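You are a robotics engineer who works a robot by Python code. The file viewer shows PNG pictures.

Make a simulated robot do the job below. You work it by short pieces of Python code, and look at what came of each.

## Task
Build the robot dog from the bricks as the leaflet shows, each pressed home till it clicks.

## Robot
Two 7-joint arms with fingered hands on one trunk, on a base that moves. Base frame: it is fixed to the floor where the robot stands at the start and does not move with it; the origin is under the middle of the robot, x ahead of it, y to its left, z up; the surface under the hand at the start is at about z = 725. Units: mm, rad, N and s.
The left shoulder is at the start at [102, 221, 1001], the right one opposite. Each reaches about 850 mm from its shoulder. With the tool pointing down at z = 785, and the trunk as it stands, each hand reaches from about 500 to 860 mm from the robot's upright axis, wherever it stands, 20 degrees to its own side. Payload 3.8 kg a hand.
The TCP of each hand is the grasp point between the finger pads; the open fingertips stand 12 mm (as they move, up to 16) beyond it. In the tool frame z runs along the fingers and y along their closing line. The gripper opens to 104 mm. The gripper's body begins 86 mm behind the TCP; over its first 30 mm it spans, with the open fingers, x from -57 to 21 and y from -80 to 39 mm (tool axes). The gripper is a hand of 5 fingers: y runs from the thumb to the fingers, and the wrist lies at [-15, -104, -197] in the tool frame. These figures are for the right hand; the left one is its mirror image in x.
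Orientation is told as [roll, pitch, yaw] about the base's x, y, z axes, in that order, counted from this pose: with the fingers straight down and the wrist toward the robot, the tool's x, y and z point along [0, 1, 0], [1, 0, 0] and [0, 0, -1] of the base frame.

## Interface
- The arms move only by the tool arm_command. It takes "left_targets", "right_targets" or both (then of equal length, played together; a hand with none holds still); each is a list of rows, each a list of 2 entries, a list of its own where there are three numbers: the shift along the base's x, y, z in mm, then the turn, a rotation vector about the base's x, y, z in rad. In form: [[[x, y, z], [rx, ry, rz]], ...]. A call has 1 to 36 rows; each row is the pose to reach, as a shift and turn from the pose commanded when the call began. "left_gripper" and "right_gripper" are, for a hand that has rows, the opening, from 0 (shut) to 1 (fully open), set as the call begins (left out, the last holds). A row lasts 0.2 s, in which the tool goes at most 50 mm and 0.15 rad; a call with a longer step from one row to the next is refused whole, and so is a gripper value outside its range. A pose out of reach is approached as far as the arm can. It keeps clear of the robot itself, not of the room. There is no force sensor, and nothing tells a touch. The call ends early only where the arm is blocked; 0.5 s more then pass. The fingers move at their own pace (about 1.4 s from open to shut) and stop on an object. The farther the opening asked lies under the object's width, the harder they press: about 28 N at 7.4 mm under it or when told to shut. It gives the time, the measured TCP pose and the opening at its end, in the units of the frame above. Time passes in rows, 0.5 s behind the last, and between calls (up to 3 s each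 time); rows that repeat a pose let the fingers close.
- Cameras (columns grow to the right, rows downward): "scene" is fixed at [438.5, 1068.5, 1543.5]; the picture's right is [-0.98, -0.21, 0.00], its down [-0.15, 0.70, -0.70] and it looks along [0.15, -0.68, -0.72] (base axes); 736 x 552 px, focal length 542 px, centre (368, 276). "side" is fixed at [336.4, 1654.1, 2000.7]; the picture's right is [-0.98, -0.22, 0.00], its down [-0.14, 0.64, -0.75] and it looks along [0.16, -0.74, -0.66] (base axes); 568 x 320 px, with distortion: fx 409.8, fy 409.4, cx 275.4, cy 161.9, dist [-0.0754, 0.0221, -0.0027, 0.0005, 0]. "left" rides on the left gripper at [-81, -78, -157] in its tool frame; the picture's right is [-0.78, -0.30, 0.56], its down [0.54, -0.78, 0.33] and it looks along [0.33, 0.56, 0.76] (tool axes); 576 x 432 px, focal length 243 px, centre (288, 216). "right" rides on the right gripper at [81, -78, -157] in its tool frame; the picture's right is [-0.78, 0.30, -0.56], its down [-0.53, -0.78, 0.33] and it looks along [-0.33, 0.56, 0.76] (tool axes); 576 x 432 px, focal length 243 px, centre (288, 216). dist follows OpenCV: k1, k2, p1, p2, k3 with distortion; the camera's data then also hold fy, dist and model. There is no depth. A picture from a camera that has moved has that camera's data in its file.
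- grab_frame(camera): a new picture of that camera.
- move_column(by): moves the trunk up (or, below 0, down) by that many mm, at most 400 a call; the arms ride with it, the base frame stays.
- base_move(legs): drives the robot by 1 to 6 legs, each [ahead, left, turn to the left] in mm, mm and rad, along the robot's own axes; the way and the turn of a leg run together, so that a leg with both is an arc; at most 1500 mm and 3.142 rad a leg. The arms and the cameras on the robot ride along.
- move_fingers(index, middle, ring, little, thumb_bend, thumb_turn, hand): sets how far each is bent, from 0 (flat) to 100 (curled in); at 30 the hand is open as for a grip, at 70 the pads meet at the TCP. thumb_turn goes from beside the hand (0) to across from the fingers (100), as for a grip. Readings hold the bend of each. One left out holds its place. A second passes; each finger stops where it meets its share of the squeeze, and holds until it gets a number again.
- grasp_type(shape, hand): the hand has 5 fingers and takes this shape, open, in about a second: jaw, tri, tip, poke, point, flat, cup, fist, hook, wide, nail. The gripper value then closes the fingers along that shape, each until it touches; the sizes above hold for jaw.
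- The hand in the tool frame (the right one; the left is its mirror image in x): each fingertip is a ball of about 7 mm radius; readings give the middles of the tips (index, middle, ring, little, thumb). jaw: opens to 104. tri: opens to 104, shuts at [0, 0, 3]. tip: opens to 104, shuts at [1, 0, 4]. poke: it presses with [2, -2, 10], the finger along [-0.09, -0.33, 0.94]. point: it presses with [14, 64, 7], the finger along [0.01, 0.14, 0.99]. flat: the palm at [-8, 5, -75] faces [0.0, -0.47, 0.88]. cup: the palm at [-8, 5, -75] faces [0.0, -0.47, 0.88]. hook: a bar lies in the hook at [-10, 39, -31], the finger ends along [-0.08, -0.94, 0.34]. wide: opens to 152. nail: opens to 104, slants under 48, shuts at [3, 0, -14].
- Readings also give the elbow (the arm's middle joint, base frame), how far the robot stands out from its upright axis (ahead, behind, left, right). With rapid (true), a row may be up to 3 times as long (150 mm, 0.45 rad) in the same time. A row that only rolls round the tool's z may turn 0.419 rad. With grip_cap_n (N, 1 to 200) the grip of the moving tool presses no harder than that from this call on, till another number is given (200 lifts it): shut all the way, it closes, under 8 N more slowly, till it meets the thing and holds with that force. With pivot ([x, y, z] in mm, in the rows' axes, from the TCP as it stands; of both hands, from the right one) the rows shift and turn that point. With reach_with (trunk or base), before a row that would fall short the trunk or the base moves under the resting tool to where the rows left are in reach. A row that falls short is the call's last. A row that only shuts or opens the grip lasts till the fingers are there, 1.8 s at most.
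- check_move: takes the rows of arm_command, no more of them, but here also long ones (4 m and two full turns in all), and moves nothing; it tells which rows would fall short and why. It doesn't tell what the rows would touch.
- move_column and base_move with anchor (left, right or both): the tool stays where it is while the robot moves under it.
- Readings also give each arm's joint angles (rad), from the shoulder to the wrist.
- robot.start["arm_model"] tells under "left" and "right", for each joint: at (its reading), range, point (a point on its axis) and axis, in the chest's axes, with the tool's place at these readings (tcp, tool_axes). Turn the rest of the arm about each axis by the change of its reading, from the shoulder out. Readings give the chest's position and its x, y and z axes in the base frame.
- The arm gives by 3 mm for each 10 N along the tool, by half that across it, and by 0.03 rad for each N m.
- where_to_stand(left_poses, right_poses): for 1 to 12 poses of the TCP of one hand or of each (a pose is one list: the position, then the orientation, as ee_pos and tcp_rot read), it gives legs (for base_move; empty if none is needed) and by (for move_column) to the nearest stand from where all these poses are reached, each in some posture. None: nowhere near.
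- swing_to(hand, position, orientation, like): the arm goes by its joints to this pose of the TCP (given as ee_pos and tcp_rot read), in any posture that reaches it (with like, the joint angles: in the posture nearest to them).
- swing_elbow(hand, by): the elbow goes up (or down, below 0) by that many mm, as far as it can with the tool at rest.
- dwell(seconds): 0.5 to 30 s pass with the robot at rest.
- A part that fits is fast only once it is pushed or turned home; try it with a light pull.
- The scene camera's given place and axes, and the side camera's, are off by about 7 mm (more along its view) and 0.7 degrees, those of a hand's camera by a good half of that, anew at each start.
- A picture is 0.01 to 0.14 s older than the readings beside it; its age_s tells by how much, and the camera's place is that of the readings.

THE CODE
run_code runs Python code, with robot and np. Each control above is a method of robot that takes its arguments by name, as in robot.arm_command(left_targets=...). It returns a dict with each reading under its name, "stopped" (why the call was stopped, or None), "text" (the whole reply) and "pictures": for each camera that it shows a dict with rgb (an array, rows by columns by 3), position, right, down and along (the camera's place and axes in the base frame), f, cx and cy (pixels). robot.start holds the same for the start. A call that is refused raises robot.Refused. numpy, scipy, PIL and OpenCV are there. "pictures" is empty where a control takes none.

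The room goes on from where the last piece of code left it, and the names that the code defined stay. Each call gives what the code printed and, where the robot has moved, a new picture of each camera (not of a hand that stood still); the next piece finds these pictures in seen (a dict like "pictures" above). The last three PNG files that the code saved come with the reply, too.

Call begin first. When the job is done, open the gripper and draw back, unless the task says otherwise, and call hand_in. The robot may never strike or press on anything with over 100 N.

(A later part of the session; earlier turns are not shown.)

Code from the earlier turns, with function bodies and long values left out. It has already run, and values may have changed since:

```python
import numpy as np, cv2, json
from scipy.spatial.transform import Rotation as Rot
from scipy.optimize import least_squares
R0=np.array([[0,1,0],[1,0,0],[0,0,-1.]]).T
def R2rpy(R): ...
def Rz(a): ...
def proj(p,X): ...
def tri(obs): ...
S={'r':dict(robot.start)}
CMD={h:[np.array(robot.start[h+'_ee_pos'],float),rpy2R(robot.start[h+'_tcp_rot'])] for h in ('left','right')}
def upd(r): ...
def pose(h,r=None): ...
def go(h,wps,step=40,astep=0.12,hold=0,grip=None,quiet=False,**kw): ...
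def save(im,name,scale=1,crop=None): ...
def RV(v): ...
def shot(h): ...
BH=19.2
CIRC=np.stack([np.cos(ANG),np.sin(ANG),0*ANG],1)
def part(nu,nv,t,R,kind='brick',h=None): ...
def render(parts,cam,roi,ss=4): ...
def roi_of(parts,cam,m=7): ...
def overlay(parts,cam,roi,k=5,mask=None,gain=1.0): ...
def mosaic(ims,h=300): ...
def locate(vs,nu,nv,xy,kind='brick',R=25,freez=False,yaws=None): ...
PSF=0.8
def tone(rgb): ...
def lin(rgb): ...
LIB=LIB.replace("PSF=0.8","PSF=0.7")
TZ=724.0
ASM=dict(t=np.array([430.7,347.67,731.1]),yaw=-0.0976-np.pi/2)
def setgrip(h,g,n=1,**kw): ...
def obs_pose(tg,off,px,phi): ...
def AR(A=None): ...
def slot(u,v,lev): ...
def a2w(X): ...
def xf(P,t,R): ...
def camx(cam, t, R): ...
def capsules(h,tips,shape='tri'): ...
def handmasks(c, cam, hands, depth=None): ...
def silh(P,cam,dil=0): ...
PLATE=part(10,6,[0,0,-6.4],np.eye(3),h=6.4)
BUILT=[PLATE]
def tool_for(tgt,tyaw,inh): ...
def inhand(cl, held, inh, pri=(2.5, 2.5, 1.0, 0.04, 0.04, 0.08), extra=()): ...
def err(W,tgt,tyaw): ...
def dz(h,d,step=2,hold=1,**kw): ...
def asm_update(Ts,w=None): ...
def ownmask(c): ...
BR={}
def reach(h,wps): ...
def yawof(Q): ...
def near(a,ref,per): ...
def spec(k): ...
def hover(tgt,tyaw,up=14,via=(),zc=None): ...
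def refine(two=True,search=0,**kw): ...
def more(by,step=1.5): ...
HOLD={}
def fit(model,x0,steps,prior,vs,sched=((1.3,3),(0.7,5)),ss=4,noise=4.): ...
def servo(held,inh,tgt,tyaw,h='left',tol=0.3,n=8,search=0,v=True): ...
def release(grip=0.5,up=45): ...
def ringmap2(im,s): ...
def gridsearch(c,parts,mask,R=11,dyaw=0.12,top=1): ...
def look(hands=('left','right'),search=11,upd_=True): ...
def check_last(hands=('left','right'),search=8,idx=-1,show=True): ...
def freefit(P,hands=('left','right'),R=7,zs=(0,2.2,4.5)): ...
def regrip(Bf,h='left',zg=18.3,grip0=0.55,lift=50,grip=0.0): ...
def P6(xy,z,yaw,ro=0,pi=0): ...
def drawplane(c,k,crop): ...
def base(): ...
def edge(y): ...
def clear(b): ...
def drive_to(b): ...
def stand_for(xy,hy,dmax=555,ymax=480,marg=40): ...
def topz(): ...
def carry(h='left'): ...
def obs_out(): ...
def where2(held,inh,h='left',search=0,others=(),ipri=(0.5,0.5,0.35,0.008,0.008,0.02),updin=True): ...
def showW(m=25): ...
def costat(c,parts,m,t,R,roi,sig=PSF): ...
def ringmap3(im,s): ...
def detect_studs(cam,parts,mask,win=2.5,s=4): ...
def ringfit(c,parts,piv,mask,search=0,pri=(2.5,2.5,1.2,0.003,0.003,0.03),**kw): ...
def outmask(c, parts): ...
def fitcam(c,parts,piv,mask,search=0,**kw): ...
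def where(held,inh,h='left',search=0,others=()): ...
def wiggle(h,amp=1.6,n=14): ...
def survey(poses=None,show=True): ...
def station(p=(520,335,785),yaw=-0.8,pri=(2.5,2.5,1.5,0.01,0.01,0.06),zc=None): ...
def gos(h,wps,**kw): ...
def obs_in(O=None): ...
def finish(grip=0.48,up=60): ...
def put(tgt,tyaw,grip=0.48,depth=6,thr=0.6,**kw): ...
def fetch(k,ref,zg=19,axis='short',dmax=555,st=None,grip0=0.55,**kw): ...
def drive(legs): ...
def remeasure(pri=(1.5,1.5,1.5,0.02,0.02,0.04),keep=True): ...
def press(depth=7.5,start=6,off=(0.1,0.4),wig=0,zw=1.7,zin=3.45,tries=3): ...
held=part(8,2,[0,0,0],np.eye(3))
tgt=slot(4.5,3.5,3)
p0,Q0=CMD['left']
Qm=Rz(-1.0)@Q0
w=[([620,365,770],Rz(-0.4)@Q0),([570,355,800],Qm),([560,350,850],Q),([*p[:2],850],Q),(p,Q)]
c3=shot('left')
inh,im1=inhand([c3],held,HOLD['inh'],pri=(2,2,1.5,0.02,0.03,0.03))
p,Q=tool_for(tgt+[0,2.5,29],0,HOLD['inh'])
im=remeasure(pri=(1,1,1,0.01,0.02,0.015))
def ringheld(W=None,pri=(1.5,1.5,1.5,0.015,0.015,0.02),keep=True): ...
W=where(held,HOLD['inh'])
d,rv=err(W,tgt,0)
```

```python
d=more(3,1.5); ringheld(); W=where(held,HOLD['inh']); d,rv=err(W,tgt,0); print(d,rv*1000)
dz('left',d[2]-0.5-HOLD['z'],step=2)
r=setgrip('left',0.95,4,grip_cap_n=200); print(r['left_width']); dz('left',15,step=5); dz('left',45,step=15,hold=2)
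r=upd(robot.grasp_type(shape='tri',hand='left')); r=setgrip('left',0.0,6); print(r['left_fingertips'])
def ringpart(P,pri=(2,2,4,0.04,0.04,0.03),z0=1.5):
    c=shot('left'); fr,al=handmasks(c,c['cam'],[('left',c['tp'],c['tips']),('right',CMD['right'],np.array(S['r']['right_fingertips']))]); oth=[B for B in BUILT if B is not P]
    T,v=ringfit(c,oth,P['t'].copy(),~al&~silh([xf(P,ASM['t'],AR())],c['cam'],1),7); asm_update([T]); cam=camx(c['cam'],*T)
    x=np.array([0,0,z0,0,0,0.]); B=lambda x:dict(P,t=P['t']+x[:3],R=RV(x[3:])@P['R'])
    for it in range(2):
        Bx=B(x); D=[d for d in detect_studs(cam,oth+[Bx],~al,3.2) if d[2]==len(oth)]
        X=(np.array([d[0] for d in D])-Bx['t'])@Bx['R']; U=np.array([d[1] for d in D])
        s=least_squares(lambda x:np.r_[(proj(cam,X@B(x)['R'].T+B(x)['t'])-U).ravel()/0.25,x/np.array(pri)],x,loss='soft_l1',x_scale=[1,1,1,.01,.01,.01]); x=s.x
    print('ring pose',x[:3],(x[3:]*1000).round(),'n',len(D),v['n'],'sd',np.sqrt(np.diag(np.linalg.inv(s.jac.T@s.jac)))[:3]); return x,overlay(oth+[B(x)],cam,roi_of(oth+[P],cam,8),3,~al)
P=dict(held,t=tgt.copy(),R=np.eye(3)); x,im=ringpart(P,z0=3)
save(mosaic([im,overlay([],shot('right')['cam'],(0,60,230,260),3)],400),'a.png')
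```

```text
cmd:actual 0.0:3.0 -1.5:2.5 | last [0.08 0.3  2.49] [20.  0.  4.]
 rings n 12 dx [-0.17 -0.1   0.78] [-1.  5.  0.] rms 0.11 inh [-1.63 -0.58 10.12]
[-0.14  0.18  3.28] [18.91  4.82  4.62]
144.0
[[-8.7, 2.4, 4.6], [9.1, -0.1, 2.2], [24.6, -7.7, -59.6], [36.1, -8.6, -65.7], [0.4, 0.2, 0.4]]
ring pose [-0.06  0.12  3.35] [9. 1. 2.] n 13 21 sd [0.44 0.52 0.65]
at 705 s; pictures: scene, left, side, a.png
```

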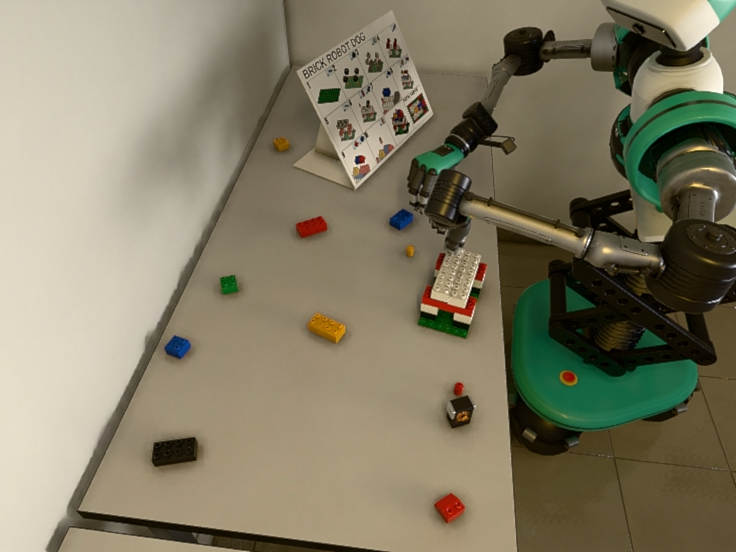

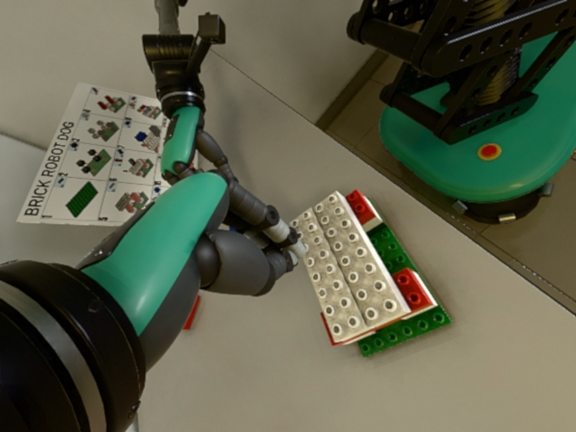

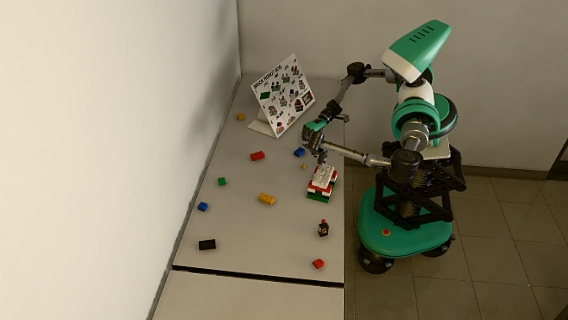

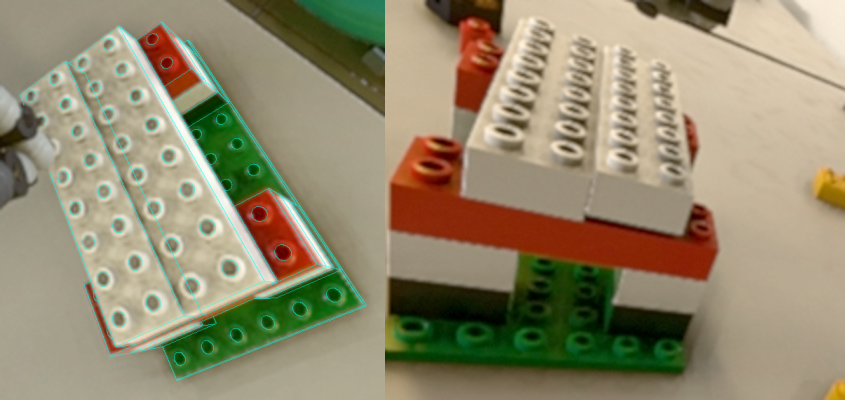

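```python
def poke(P,at=(0,0),yaw=None,over=12,proud=3.3,step=2.5):
    r=S['r']
    if r['left_shape']!='poke': r=upd(robot.grasp_type(shape='poke',hand='left')); r=upd(robot.dwell(seconds=1))
    tip=np.array(r['left_fingertips'][0]); Q=CMD['left'][1] if yaw is None else Rz(yaw)@R0
    Q=Rz(yawof(Q))@R0; X=a2w(P['t']+P['R']@[*at,P['h']])+[0,0,0.7]; p=X+[0,0,7]-Q@tip
    gos('left',[([*p[:2],max(CMD['left'][0][2],p[2]+30)],Q),(p+[0,0,14],Q)],step=15,hold=2); gos('left',[(p+[0,0,proud+3],Q)],step=5,hold=1)
    z=proud+3; out=[]
    while z>-over:
        r=dz('left',-step,step=step); z-=step; pm,Qm=pose('left'); t=pm+Qm@np.array(r['left_fingertips'][0]); out.append('%.1f:%.1f/%.1f'%(z,pm[2]-p[2],t[2]-7-X[2]))
        if r['stopped']: out.append(r['stopped']); break
    print('cmd:tcp/tip',' '.join(out),'tip',r['left_fingertips'][0]); im=overlay([],shot('right')['cam'],(0,20,230,260),2)
    dz('left',8-z,step=4); gos('left',[(p+[0,0,55],Q)],step=15,hold=2); return im
im0=poke(P,over=14); x,im=ringpart(P,z0=0.5)
save(mosaic([im0,im,overlay([],shot('right')['cam'],(0,60,230,260),3)],400),'a.png')
```

```text
cmd:tcp/tip 3.8:4.0/4.0 1.3:3.2/3.8 -1.2:2.9/3.5 -3.7:2.9/3.5 -6.2:1.7/2.3 -8.7:0.7/1.3 -11.2:0.5/1.1 -13.7:-0.7/-0.1 -16.2:-0.8/0.1 tip [-2.6, -3.2, 2.1]
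ring pose [ 0.15  0.29 -0.51] [ -7. -10.  -1.] n 16 13 sd [0.52 0.54 0.94]
at 720 s; pictures: scene, left, side, a.png
```

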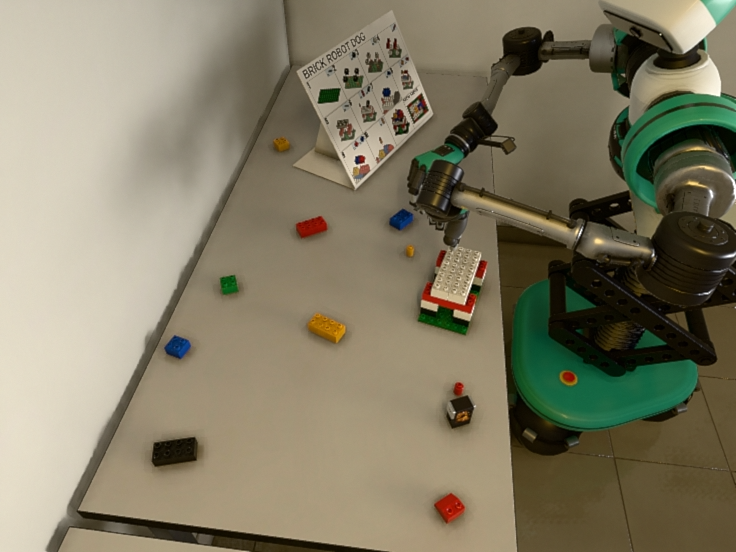

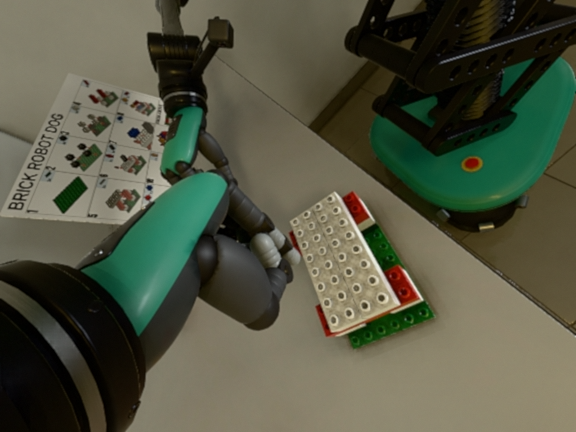

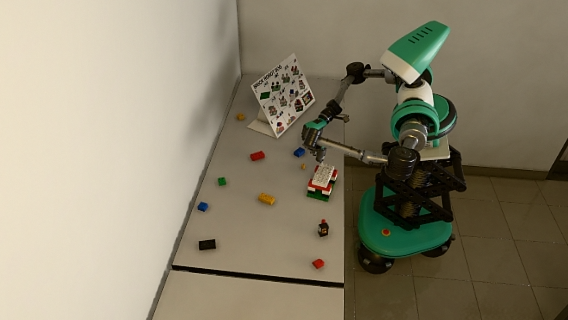

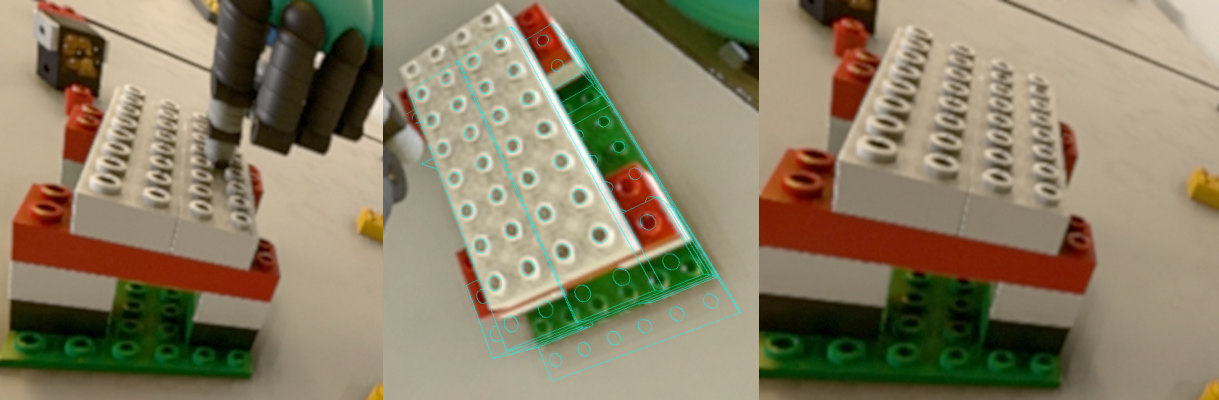

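```python
ASM['t']=a2w([16,0,0]); x,im=ringpart(P,z0=0); BUILT.append(P); HOLD.clear()
r=upd(robot.grasp_type(shape='tri',hand='left')); r=setgrip('left',0.5,4)
obs_out(); save(survey(),'a.png')
```

```text
ring pose [ 0.18  0.29 -0.26] [ 1. -3. -0.] n 16 21 sd [0.47 0.49 0.79]
heights: ['red26b 0.9+-0.6', 'red26a 0.7+-0.5', 'wh28b 1.1+-0.4', 'wh28a 1.1+-0.4'] ASM [424.61 334.6 ] -1.714
at 734 s; pictures: scene, right, left, side, a.png
```

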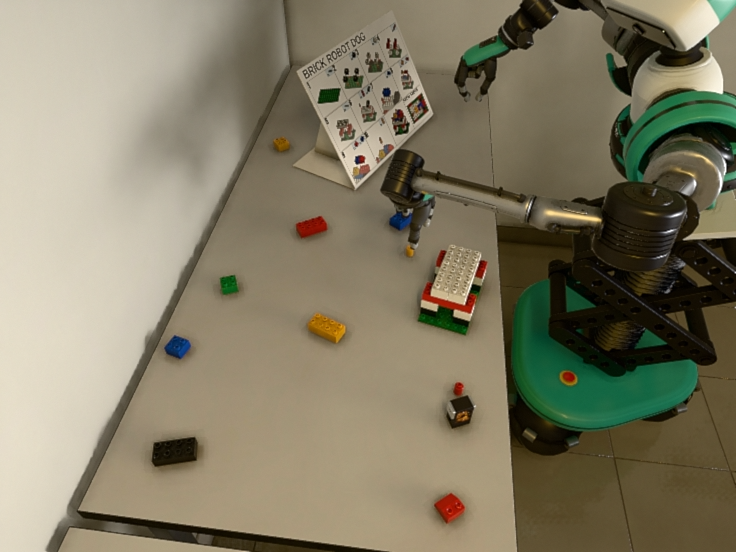

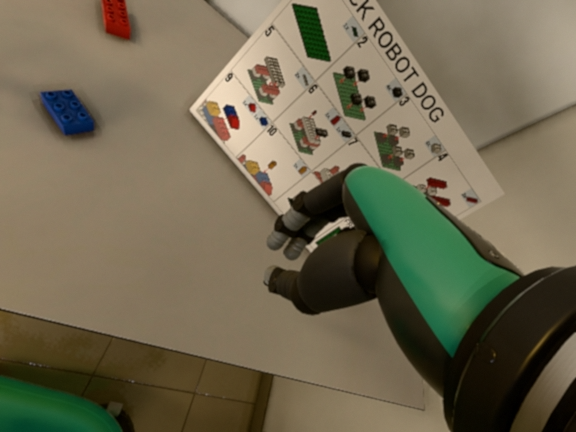

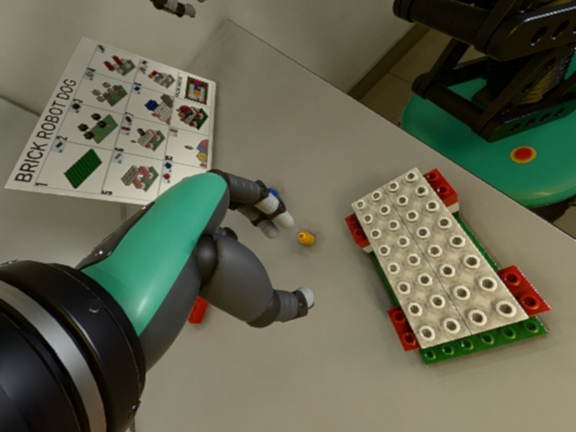

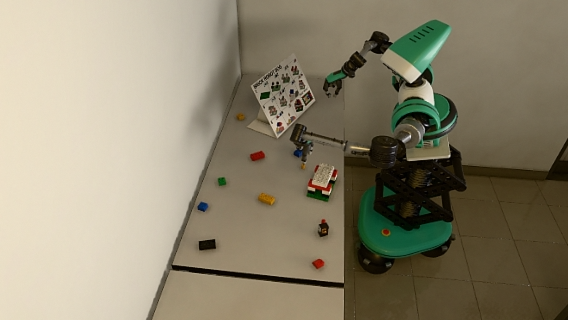

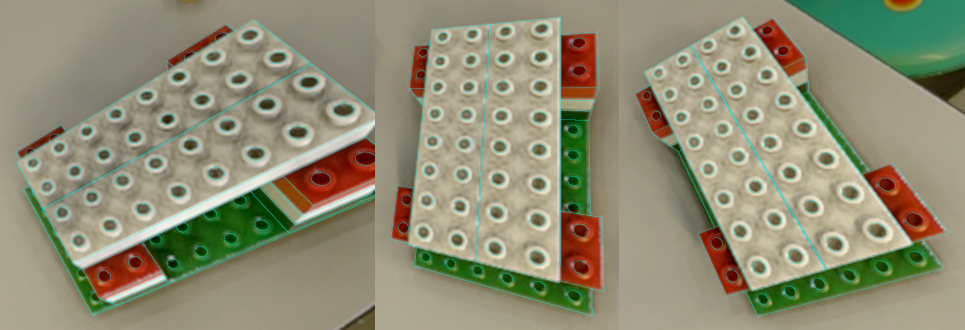

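```python
DZ=[0.4,0.6,0.8,1.1,1.3,1.5,1.7,1.9]
for P in BUILT[1:]:
    lv=int(round(P['t'][2]/BH)); P['t']=np.r_[P['t'][:2],lv*BH+DZ[lv]]
def slot(u,v,lev): return np.array([(u-4.5)*16,(v-2.5)*16,lev*BH+DZ[lev]])
r=upd(robot.grasp_type(shape='tip',hand='left'))
gos('left',[([500,480,880],Rz(-0.8)@R0),([440,580,845],Rz(-0.3)@R0)],hold=2,grip=0.33); cA=ownmask(shot('left'))
gos('left',[([400,610,845],Rz(0.2)@R0)],hold=2); cB=ownmask(shot('left'))
x,sd,m,e=locate([cA,cB],1,1,BR['red1']['xy'],'round',R=10); print(x,e); BR['red1']['xy']=x[:2]
print(S['r']['left_fingertips'])
def around(c,X,r=60,k=4):
    u=proj(c['cam'],X).astype(int); roi=(max(0,u[0]-r),max(0,u[1]-r),min(576,u[0]+r),min(432,u[1]+r)); print(roi); return overlay([],c['cam'],roi,k)
save(mosaic([around(cA,[388,580,750]),around(cB,[388,580,750]),m[:,:m.shape[1]//2]],480),'a.png')
```

```text
[390.55 544.9    0.34 724.   743.2 ] [4.6, 4.7]
[[0.1, 24.8, 3.8], [9.1, -4.2, -46.9], [25.3, -6.9, -55.0], [36.4, -7.9, -62.1], [-0.4, -25.4, 3.0]]
(np.int64(309), np.int64(253), np.int64(429), np.int64(373))
(np.int64(303), np.int64(219), np.int64(423), np.int64(339))
at 740 s; pictures: scene, left, side, a.png
```

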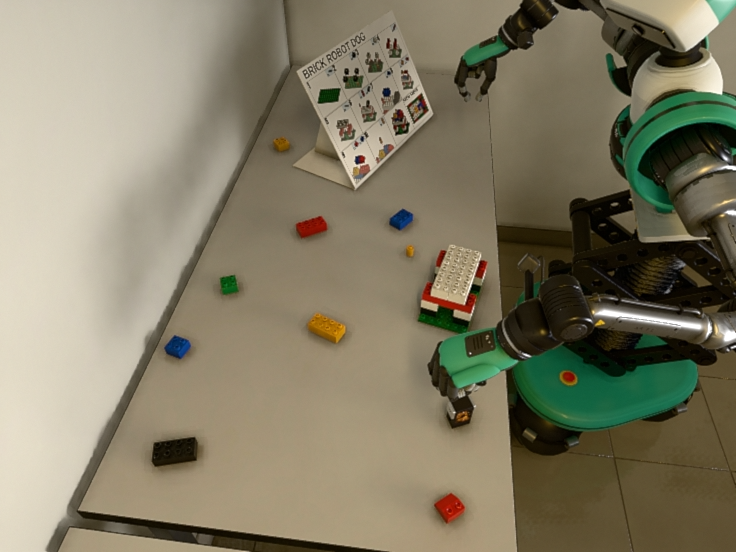

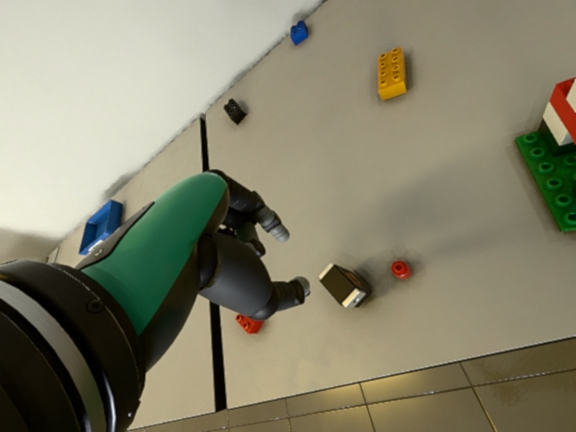

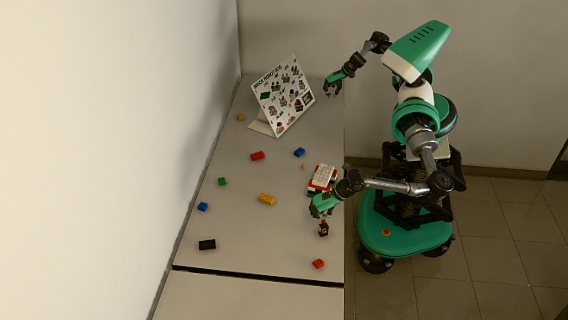

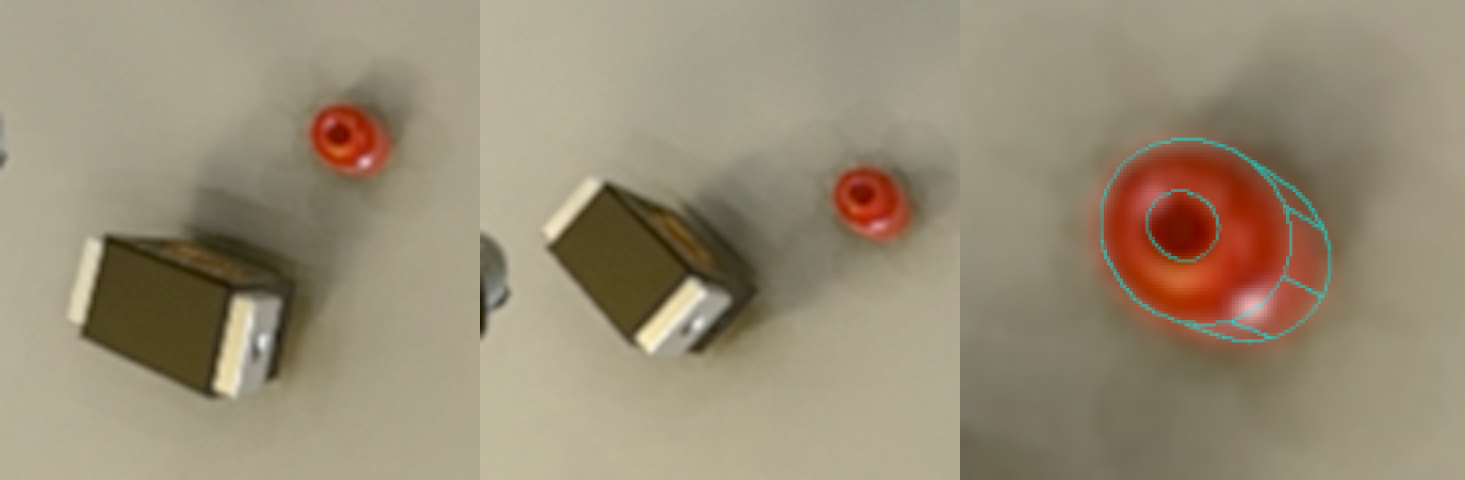

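```python
A_=[(88,237),(68,320),(238,398),(254,293)]; B_=[(590-480,178),(543-480,231),(648-480,354),(703-480,286)]
SC=np.array([tri([(cA['cam'],np.array(a)/4+[309,253]),(cB['cam'],np.array(b_)/4+[303,219])]) for a,b_ in zip(A_,B_)]); print(SC)
g=np.linspace(0,1,6); top=np.array([SC[0]*(1-a)*(1-b_)+SC[1]*(1-a)*b_+SC[2]*a*b_+SC[3]*a*(1-b_) for a in g for b_ in g]); top[:,2]=SC[:,2].mean()
PTS=np.vstack([top-[0,0,d] for d in (0,12,24,36)])
def clearance(p,Q,tips,pts,h='left'):
    best=1e9
    for a,b_,ra,rb in capsules(h,np.array(tips)):
        for s_ in np.linspace(0,1,8): best=min(best,np.linalg.norm(pts-(p+Q@(a+(b_-a)*s_)),axis=1).min()-(ra+(rb-ra)*s_))
    return best
for yaw in (-2.0,-1.6,-1.2,-0.8,-0.4,0,0.4,0.8,1.2):
    print(yaw,[round(clearance(np.r_[BR['red1']['xy'],741],Rz(yaw)@R0@RV([0,ro,0]),S['r']['left_fingertips'],PTS)) for ro in (0,0.2,0.35)])
```

```text
[[408.8  604.83 768.17]
 [401.31 625.8  758.02]
 [361.98 596.63 778.81]
 [372.61 578.1  785.05]]
-2.0 [4, -1, -6]
-1.6 [-9, -10, -9]
-1.2 [-9, -11, -9]
-0.8 [-2, 3, 4]
-0.4 [15, 15, 15]
0 [7, 17, 25]
0.4 [-3, 7, 15]
0.8 [-3, 5, 10]
1.2 [-3, 4, 9]
at 740 s; pictures: none, as the robot has not moved
```

```python
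def round_down(k,yaw,roll,zg=17.3):
    b=BR[k]; Q=Rz(yaw)@R0@RV([0,roll,0]); off=Q@[0,0,3.4]
    p0,Q0=CMD['left']; w=[([*(b['xy']-off[:2]),max(p0[2],810)],Q),([*(b['xy']-off[:2]),775],Q)]; reach('left',w+[([*b['xy'],740],Q)]); gos('left',w,step=15,hold=2,grip=0.33)
    c=ownmask(shot('left')); x,sd,m,e=locate([c],1,1,b['xy'],'round',R=6); print('seen',x[:2],x[:2]-b['xy'],e); b['xy']=x[:2]
    p=np.r_[b['xy']-off[:2],TZ+zg]; gos('left',[(p+[0,0,18],Q)],step=8,hold=1); gos('left',[(p,Q)],step=6,hold=2)
    for i in range(3):
        c=ownmask(shot('left')); x,sd,m,e=locate([c],1,1,b['xy'],'round',R=4); pt,Qt=c['tp']; d=x[:2]-(pt+Qt@[0,0,3.4])[:2]; print('offset from pinch',d,'z',pt[2]-TZ,e)
        if np.linalg.norm(d)<0.7 or np.linalg.norm(d)>4: break
        go('left',[(CMD['left'][0]+np.r_[d*0.8,0],CMD['left'][1])],hold=2,quiet=True)
    b['c1']=c; b['xy']=x[:2]; return m
def round_take(k,yaw,cap=200):
    b=BR[k]; pt,Qt=b['c1']['tp']; r=setgrip('left',0.0,5,grip_cap_n=cap); print('closed',r['left_width'],r['left_fingertips'][0],r['left_fingertips'][4])
    dz('left',12,step=4,hold=0); r=dz('left',55,step=12,hold=2); c3=shot('left'); tp=np.array(r['left_fingertips'])
    held=part(1,1,[0,0,0],np.eye(3),'round'); Rb=Qt.T@Rz(yaw); held['FL']=Rb.copy(); held['name']=k; tb=Qt.T@(np.r_[b['xy'],TZ+0.7]-pt); tb[1]=(tp[0,1]+tp[4,1])/2
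    inh,im=inhand([c3],held,(tb,Rb),pri=(2,2,0.8,0.03,0.05,1e-3)); HOLD.clear(); HOLD.update(held=held,inh=inh,plain=c3,h='left'); return im
m=round_down('red1',-0.25,0.3); save(m,'a.png',2)
```

```text
seen [390.44 545.01] [-0.11  0.12] [4.3]
offset from pinch [0.89 0.85] z 17.139713895895852 [6.7]
offset from pinch [0.76 0.66] z 17.16875886144669 [6.2]
offset from pinch [0.75 0.2 ] z 17.209266280939573 [5.4]
at 747 s; pictures: scene, left, side, a.png
```

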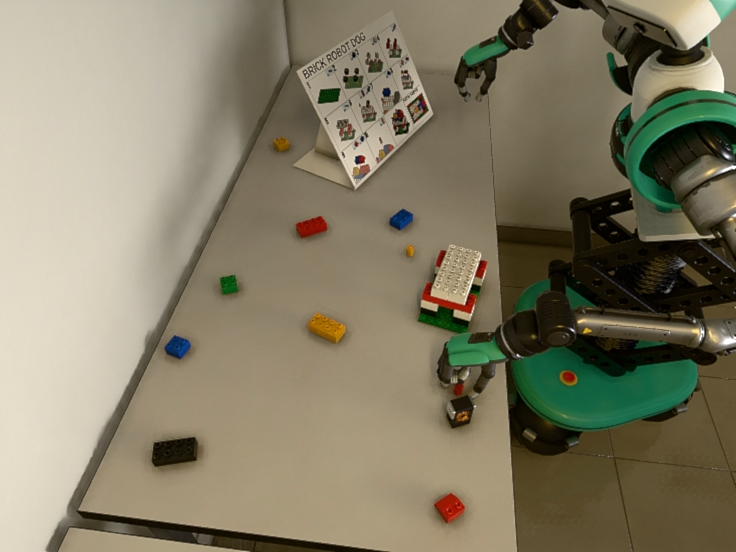

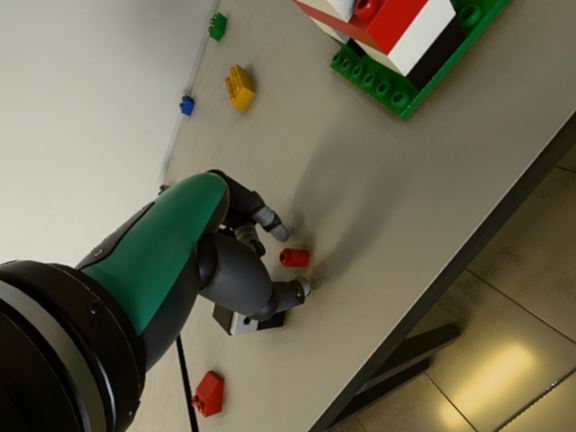

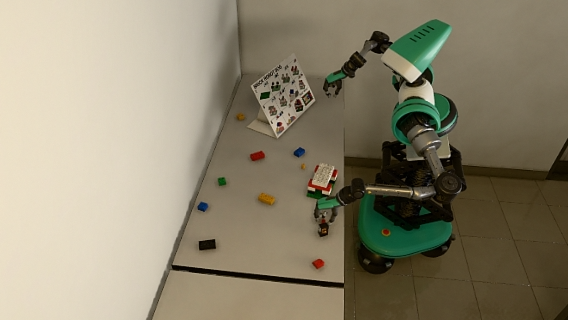

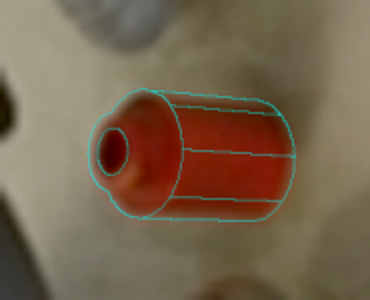

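```python
im1=round_take('red1',-0.25,cap=15)
hover(slot(1,2,4),np.pi/2,up=12); print(R2rpy(CMD['left'][1]))
OBS=obs_pose((425,335,815),(-45,-245,125),(105,140),-0.15); print(OBS[0]); obs_in()
im=remeasure(pri=(1.5,1.5,1.0,0.03,0.04,1e-3)); save(mosaic([im1,im],350),'a.png')
```

```text
closed 11.2 [-1.4, 14.4, 4.2] [-0.6, -12.6, 3.4]
in hand [-7.45  0.36 14.55] rot mrad [ -23. -223.    0.] sd [0.32 0.35 0.68] [12. 16.  1.] e [8.7]
[ 0.52  0.02 -0.13]
[513.85 169.32 834.67]
brick-target [ 0.02 -0.88 13.17] rot mrad [-33. -32.  -0.] sd [0.19 0.07 0.12] dx [ 0.49 -0.18 -0.17] e [10.2, 11.3, 0.2, 5.4] asm [[-0.5, -1.0, -0.9, 2], [0.5, 0.9, -2.2, -1]]
inh [-7.45  0.36 14.55] -> [-8.29 -0.21 14.26]
at 758 s; pictures: scene, right, left, side, a.png
```

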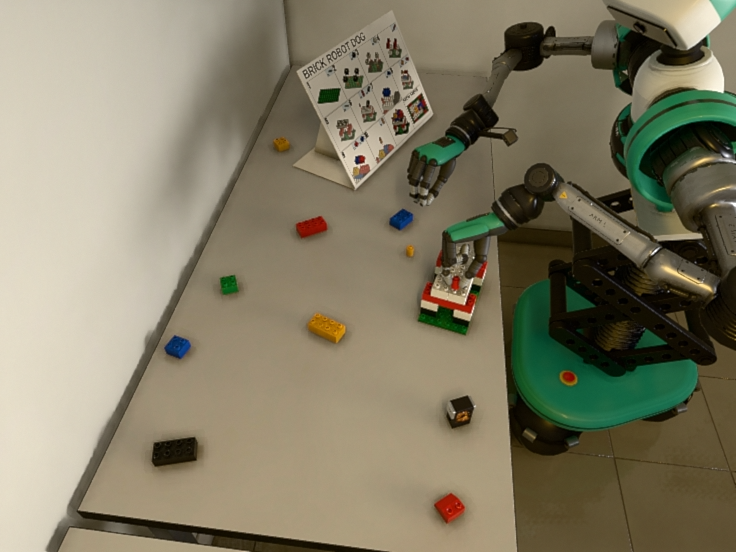

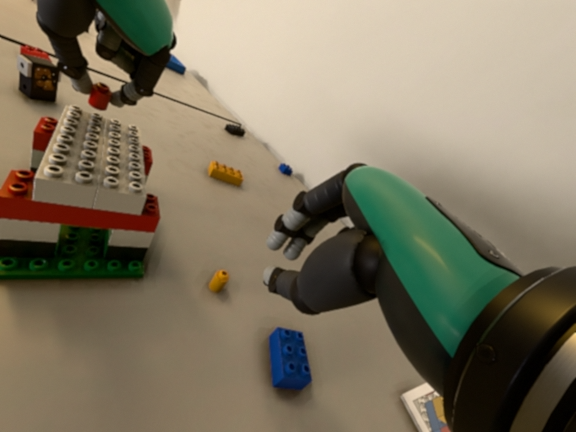

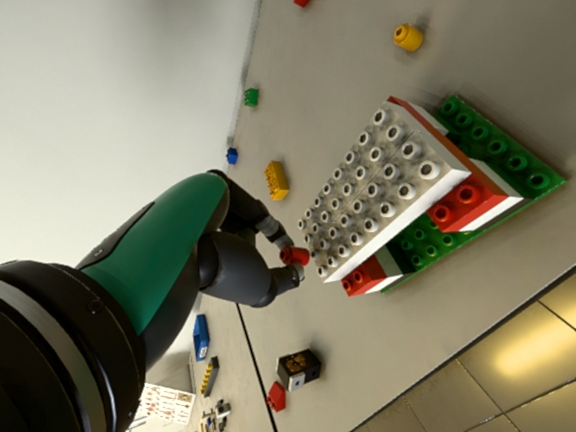

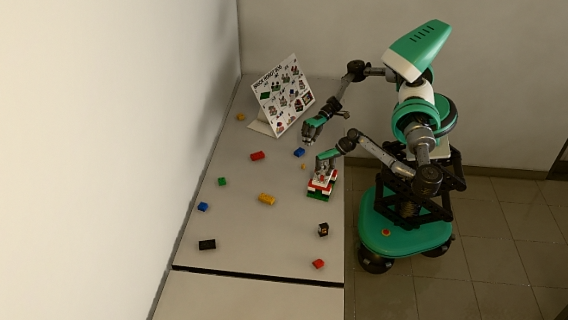

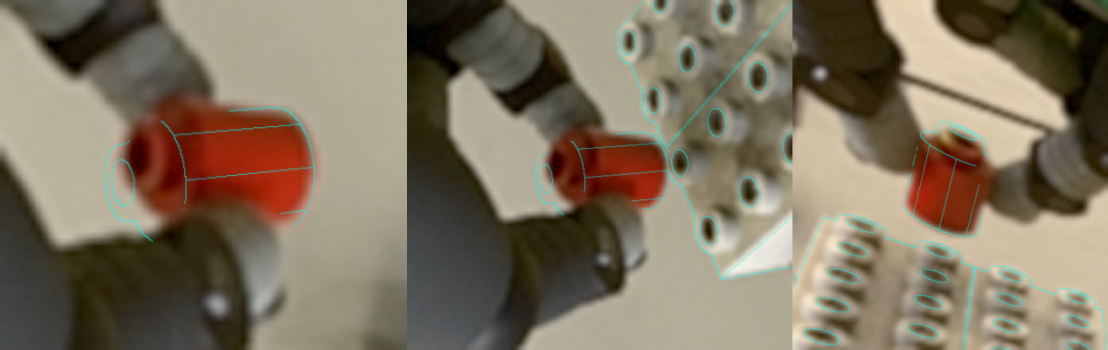

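```python
LIBr=LIB[LIB.index('def render'):LIB.index('def roi_of')].replace("1+int(np.clip((d+1.6)/0.8,0,3))","1"); exec(LIBr)
def chroma(c,kind):
    im=c['rgb'].astype(np.float32)+6
    v=(im[...,0]-im[...,1:].max(2))/im.max(2) if kind=='red' else (im[...,:2].min(2)-im[...,2])/im.max(2)
    return v
def roundfit(colour,inh0=None,pri=(2,2,1.5,0.08,0.15,1e-3),two=True):
    held=HOLD['held']; inh=inh0 or HOLD['inh']; cs=[shot('left')]+([shot('right')] if two else []); hs=[(c['hand'],c['tp'],c['tips']) for c in cs]
    p,Q=cs[0]['tp']; Bw=dict(held,t=p+Q@inh[0],R=Q@inh[1],ord=1); piv=AR().T@(Bw['t']-ASM['t']); cams=[];Ts=[];V=[]
    for c in cs:
        fr,al=handmasks(c,c['cam'],hs); T,v=fitcam(c,BUILT,piv,~al&~silh([Bw],c['cam'],5),6); Ts.append(T); cams.append(camx(c['cam'],*T))
    t,R=Ts[0]; b0=R.T@(Bw['t']-t); Rb0=R.T@Bw['R']; cz=np.array([0,0,13.])
    def B(x): Rb=Rb0@RV(x[3:]); return dict(held,t=b0+Rb0@cz+x[:3]-Rb@cz,R=Rb,ord=1)
    for c,cam in zip(cs,cams):
        m=np.ones((432,576),np.uint8); tp=cs[0]['tips']; bc=Bw['t']+Bw['R']@cz
        for X in (p+Q@tp[0],p+Q@tp[4]):
            if np.linalg.norm(X-c['cam']['position'])<np.linalg.norm(bc-c['cam']['position'])+3:
                d=X-c['cam']['position']; d/=np.linalg.norm(d); e1=np.cross(d,[0,0,1.]); e1/=np.linalg.norm(e1)
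                cv2.fillConvexPoly(m,(proj(c['cam'],X+9*(CIRC[:,:1]*e1+CIRC[:,1:2]*np.cross(d,e1)))-0.5).round().astype(np.int32),0)
        V.append(dict(img=c['rgb'],roi=roi_of([B(np.zeros(6))],cam,5),mask=m>0))
    x,sd=fit(lambda x:[(BUILT+[B(x)],cam) for cam in cams],np.zeros(6),[.4,.4,.4,.03,.03,.03],[pri[0],pri[1],pri[2],pri[4],pri[3],pri[5]],V,sched=((1.3,3),(PSF,5)))
    Bf=B(x); HOLD['inh']=(Q.T@(t+R@Bf['t']-p),Q.T@R@Bf['R'])
    print('round: vs target',Bf['t']-HOLD['tgt'],'axis',Bf['R'][:,2]*1000,'dx',x[:3],x[3:5]*1000,'inh',HOLD['inh'][0],[round(v['e'],1) for v in V])
    return mosaic([overlay([Bf],cam,roi_of([Bf],cam,10),8,v['mask']) for cam,v in zip(cams,V)],320)
held=HOLD['held']; F=held['FL']; tp=np.array(S['r']['left_fingertips']); mid=(tp[0]+tp[4])/2; print(tp[[0,4]])
HOLD['inh']=(mid-F[:,2]*13.8,F.copy())
p,Q=tool_for(HOLD['tgt']+[0,0,13],np.pi/2,HOLD['inh']); gos('left',[(p+[0,0,5],Q),(p,Q)],step=6,astep=0.08,hold=2)
save(roundfit('red'),'a.png')
```

```text
[[ -1.3  12.6   3.9]
 [  0.2 -13.1   2.7]]
round: vs target [ 2.5  -0.08 14.48] axis [-169.47   51.85  984.17] dx [1.34 0.37 0.66] [-166.64   55.23] inh [-7.73 -0.65 14.63] [15.6, 12.0]
at 759 s; pictures: scene, left, side, a.png
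```

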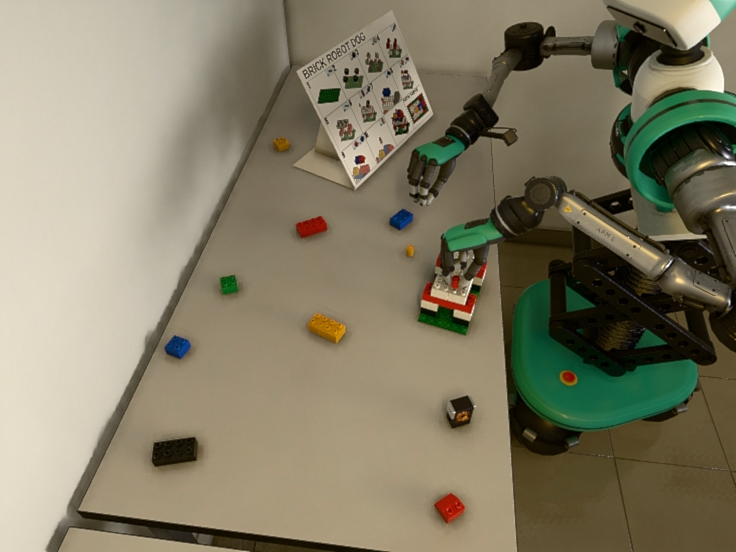

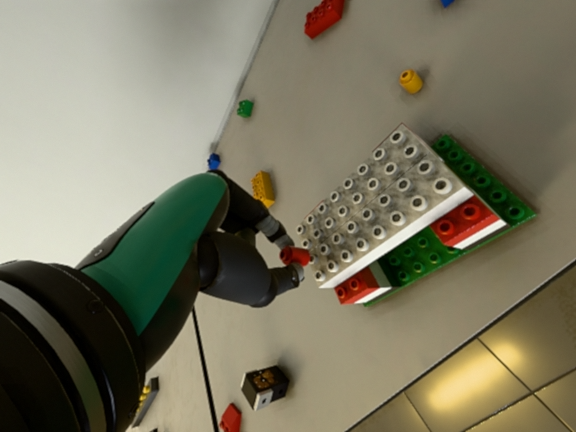

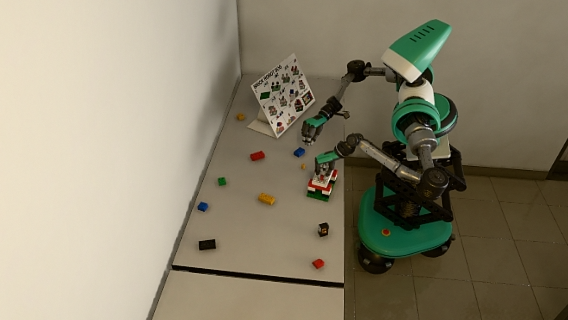

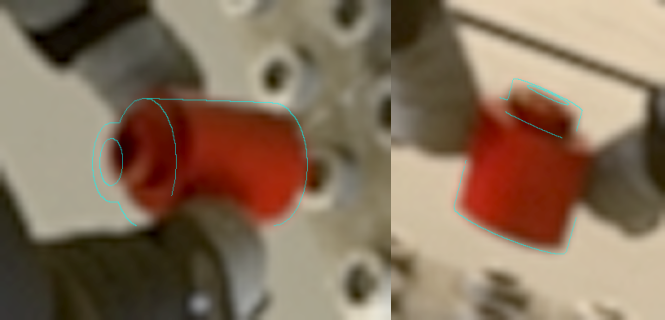

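```python
LIBr=LIBr.replace("def fill(u,l): cv2.fillConvexPoly(lab,u,int(base+l),8,4)","def fill(u,l): cv2.fillConvexPoly(lab,u,int(base+(0 if (P.get('mono') and l!=8) else l)),8,4)"); exec(LIBr)
held['mono']=True
save(roundfit('red',inh0=(mid-F[:,2]*13.8,F.copy())),'a.png')
```

```text
round: vs target [ 2.29 -0.22 15.01] axis [-38.75  63.28 997.24] dx [2.83 0.37 1.36] [-35.06  66.54] inh [-7.37 -0.79 14.18] [14.9, 11.2]
at 759 s; pictures: a.png
```

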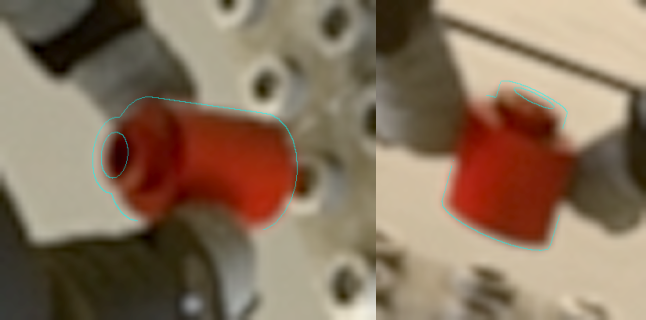

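```python
tgt=HOLD['tgt']
W=servo(held,HOLD['inh'],tgt+[0,0.1,8],np.pi/2,tol=0.6,n=4)
im=roundfit('red',pri=(1,1,1,0.03,0.05,1e-3))
W=servo(held,HOLD['inh'],tgt+[0,0.1,6],np.pi/2,n=6); d,rv=err(W,tgt,np.pi/2); HOLD['z']=d[2]; HOLD['low']=True
d=more(d[2]-1.5,1.5)
im2=roundfit('red',pri=(1,1,1,0.05,0.08,1e-3)); save(np.hstack([im,im2]),'a.png')
```

```text
servo (2.3 -0.3 7.0|-63 -38 0) (-0.5 -0.4 -0.5|-20 -4 -1) (-0.6 0.2 -0.2|-1 -6 -1)
round: vs target [2.88 0.05 8.64] axis [-110.99   26.42  993.47] dx [2.12 0.12 0.79] [-104.98   24.71] inh [-10.38  -0.93  12.21] [19.6, 11.1]
 servo (2.9 -0.0 2.6|-26 -111 -1) (0.1 -0.9 0.7|-4 -23 -2) (-0.7 1.0 -0.2|-4 -3 -1) (-0.6 1.7 -0.1|-4 -3 -1) (-0.6 1.6 -0.1|-4 -3 -2) (-0.6 1.6 -0.1|-4 -3 -2)
cmd:actual 4.4:5.0 3.0:4.1 1.5:3.4 | last [-0.47  0.92  3.44] [-9. -5. -3.]
round: vs target [0.71 0.81 4.32] axis [-90.11  18.31 995.76] dx [0.07 0.02 0.82] [-85.39   9.52] inh [-11.07  -0.95  10.91] [23.4, 29.8]
at 766 s; pictures: scene, left, side, a.png
```

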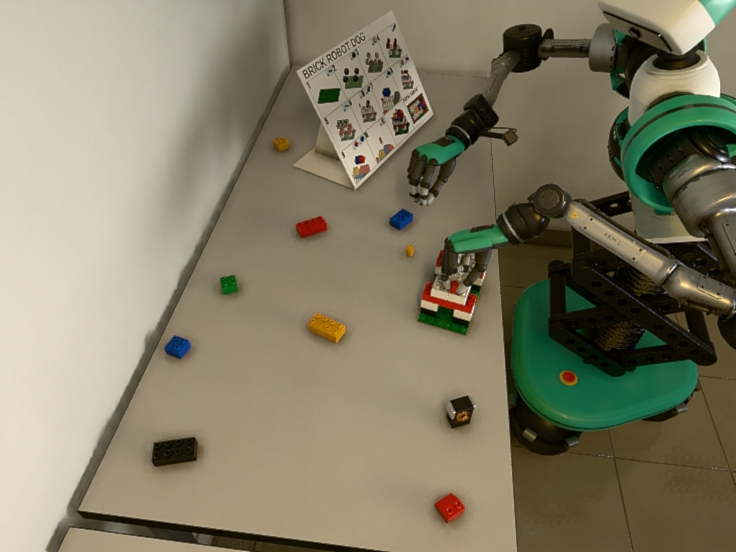

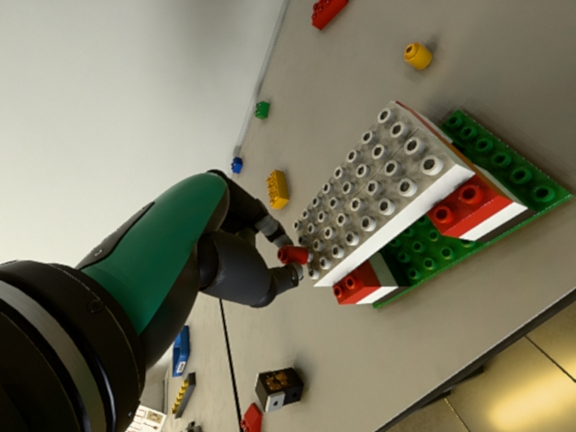

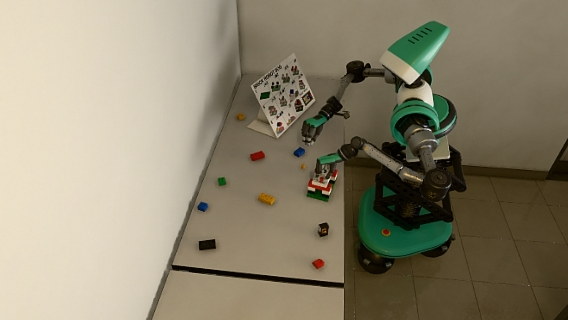

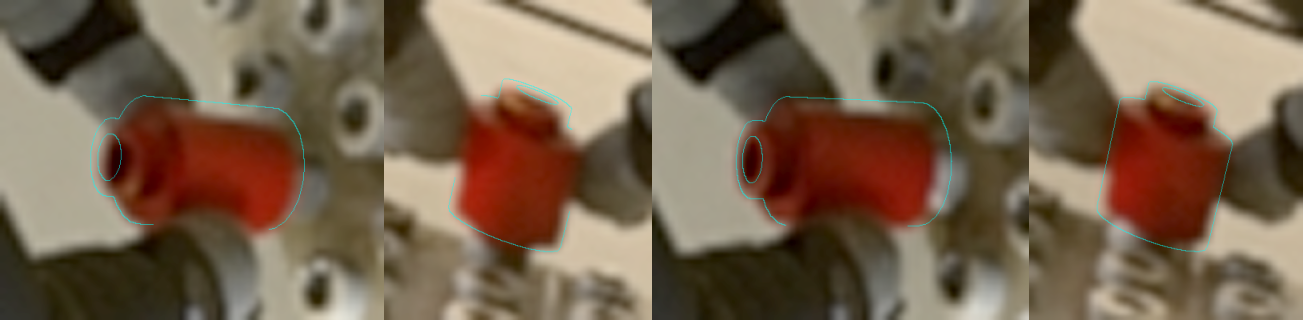

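```python
dz('left',12,step=3); HOLD['low']=False
def alpha(c,colour,u0,r=26):
    L_=lin(c['rgb']); R_,G_,B_=L_[...,0],L_[...,1],L_[...,2]
    if colour=='red': a=np.clip((R_-1.3*G_)/0.9,0,None); b=np.clip(G_-0.06*a,0,None)
    else: a=np.clip((G_-1.6*B_),0,None)*1.1; b=np.clip(B_-0.02*a,0,None)
    k=np.ones((5,5),np.uint8); an=a/(cv2.dilate(cv2.GaussianBlur(a,(0,0),0.7),k)+0.01); bn=b/(cv2.dilate(cv2.GaussianBlur(b,(0,0),0.7),k)+0.01)
    gate=cv2.dilate((a>1.5*b).astype(np.uint8),k)
    return (an/(an+bn+1e-6)*gate).astype(np.float32)
def silfit(views_,model,x0,pri,colour,rad=7.8):
    # views_: list of (shot,cam,mask); model(x)->part
    data=[]
    for c,cam,m in views_:
        roi=roi_of([model(x0)],cam,7); a,b,cc,d=roi; al=alpha(c,colour,None)[b:d,a:cc]; data.append((roi,cv2.GaussianBlur(al,(0,0),0.8),m[b:d,a:cc],cam))
    def f(x):
        P=dict(model(x),mono=True); out=[]
        for roi,al,m,cam in data:
            s_=cv2.GaussianBlur(cv2.resize((render([P],cam,roi,8)>0).astype(np.float32),al.shape[::-1],interpolation=cv2.INTER_AREA),(0,0),1.0); out.append(((s_-al)*m).ravel()/0.35)
        return np.concatenate(out+[(x-x0)/pri])
    st=np.array([.3,.3,.3,.03,.03])
    jac=lambda x:np.array([(f(x+np.eye(5)[k]*st[k])-f(x-np.eye(5)[k]*st[k]))/(2*st[k]) for k in range(5)]).T
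    x=x0.copy()
    for it in range(10): J=jac(x); x=x-np.linalg.solve(J.T@J,J.T@f(x))
    ims=[]
    for (c,cam,m),(roi,al,_,_) in zip(views_,data):
        ims.append(overlay([dict(model(x),mono=True)],cam,roi,8,m)); g=(np.repeat(alpha(c,colour,None)[...,None],3,2)**(1/0.7)*200).astype(np.uint8); ims.append(overlay([dict(model(x),mono=True)],dict(cam,rgb=g),roi,8,m))
    return x,np.sqrt(np.diag(np.linalg.inv(J.T@J))),mosaic(ims,260)
def tipmask(c,cam,pts,bc,r=9):
    m=np.ones((432,576),np.uint8)
    for X in pts:
        d=X-cam['position']
        if np.linalg.norm(d)<np.linalg.norm(bc-cam['position'])+3:
            d=d/np.linalg.norm(d); e1=np.cross(d,[0,0,1.]); e1/=np.linalg.norm(e1)
            cv2.fillConvexPoly(m,(proj(cam,X+r*(CIRC[:,:1]*e1+CIRC[:,1:2]*np.cross(d,e1)))-0.5).round().astype(np.int32),0)
    return m>0
cz=np.array([0,0,13.]); c1=BR['red1']['c1']; t1=np.r_[BR['red1']['xy'],TZ]
mdl=lambda x:dict(held,t=t1+cz+x[:3]-RV([x[3],x[4],0])@cz,R=RV([x[3],x[4],0]))
x,sd,im1=silfit([(c1,c1['cam'],np.ones((432,576),bool))],mdl,np.zeros(5),np.array([2,2,0.05,.2,.2]),'red'); print('on table',x,sd)
def roundfit(colour,inh0=None,pri=(2,2,1.5,0.15,0.15)):
    held=HOLD['held']; inh=inh0 or HOLD['inh']; cs=[shot('left'),shot('right')]; hs=[(c['hand'],c['tp'],c['tips']) for c in cs]
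    p,Q=cs[0]['tp']; Bw=dict(held,t=p+Q@inh[0],R=Q@inh[1],ord=1); piv=AR().T@(Bw['t']-ASM['t']); cams=[];Ts=[]
    for c in cs:
        fr,al=handmasks(c,c['cam'],hs); T,v=fitcam(c,BUILT,piv,~al&~silh([Bw],c['cam'],5),6); Ts.append(T); cams.append(camx(c['cam'],*T))
    t,R=Ts[0]; b0=R.T@(Bw['t']-t); Rb0=R.T@Bw['R']; tp=cs[0]['tips']; pts=[R.T@(p+Q@X-t) for X in (tp[0],tp[4],tp[4]+[0,-6,-7])]
    def B(x): Rb=RV([x[3],x[4],0])@Rb0; return dict(held,t=b0+Rb0@cz+x[:3]-Rb@cz,R=Rb,ord=1)
    vs=[(c,cam,tipmask(c,cam,pts,b0+Rb0@cz)&~silh([P for P in BUILT if P['name'].startswith(colour[:3])],cam,2)) for c,cam in zip(cs,cams)]
    x,sd,im=silfit(vs,B,np.zeros(5),np.array(pri),colour)
    Bf=B(x); HOLD['inh']=(Q.T@(t+R@Bf['t']-p),Q.T@R@Bf['R'])
    print('round: vs target',Bf['t']-HOLD['tgt'],'axis',Bf['R'][:,2]*1000,'dx',x[:3],x[3:5]*1000,'sd',sd,'inh',HOLD['inh'][0],'roll',Rot.from_matrix(HOLD['inh'][1]@held['FL'].T).as_rotvec())
    return im
PLATE['name']='plate'
HOLD['inh']=(mid-F[:,2]*13.8+[-1.5,0,0],F.copy())
p,Q=tool_for(HOLD['tgt']+[0,0,14],np.pi/2,HOLD['inh']); gos('left',[(p+[0,0,4],Q),(p,Q)],step=6,astep=0.08,hold=2)
im=roundfit('red'); save(np.hstack([im1,im]),'a.png')
```

```text
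on table [-0.76 -0.42 -0.   -0.03  0.01] [0.13 0.13 0.05 0.02 0.02]
round: vs target [ 1.39  1.5  17.18] axis [ 13.35  68.69 997.55] dx [2.74 0.63 2.7 ] [-66.88  12.32] sd [0.19 0.1  0.13 0.01 0.02] inh [-7.79 -0.54 13.1 ] roll [0.06 0.01 0.02]
at 769 s; pictures: scene, left, side, a.png
```

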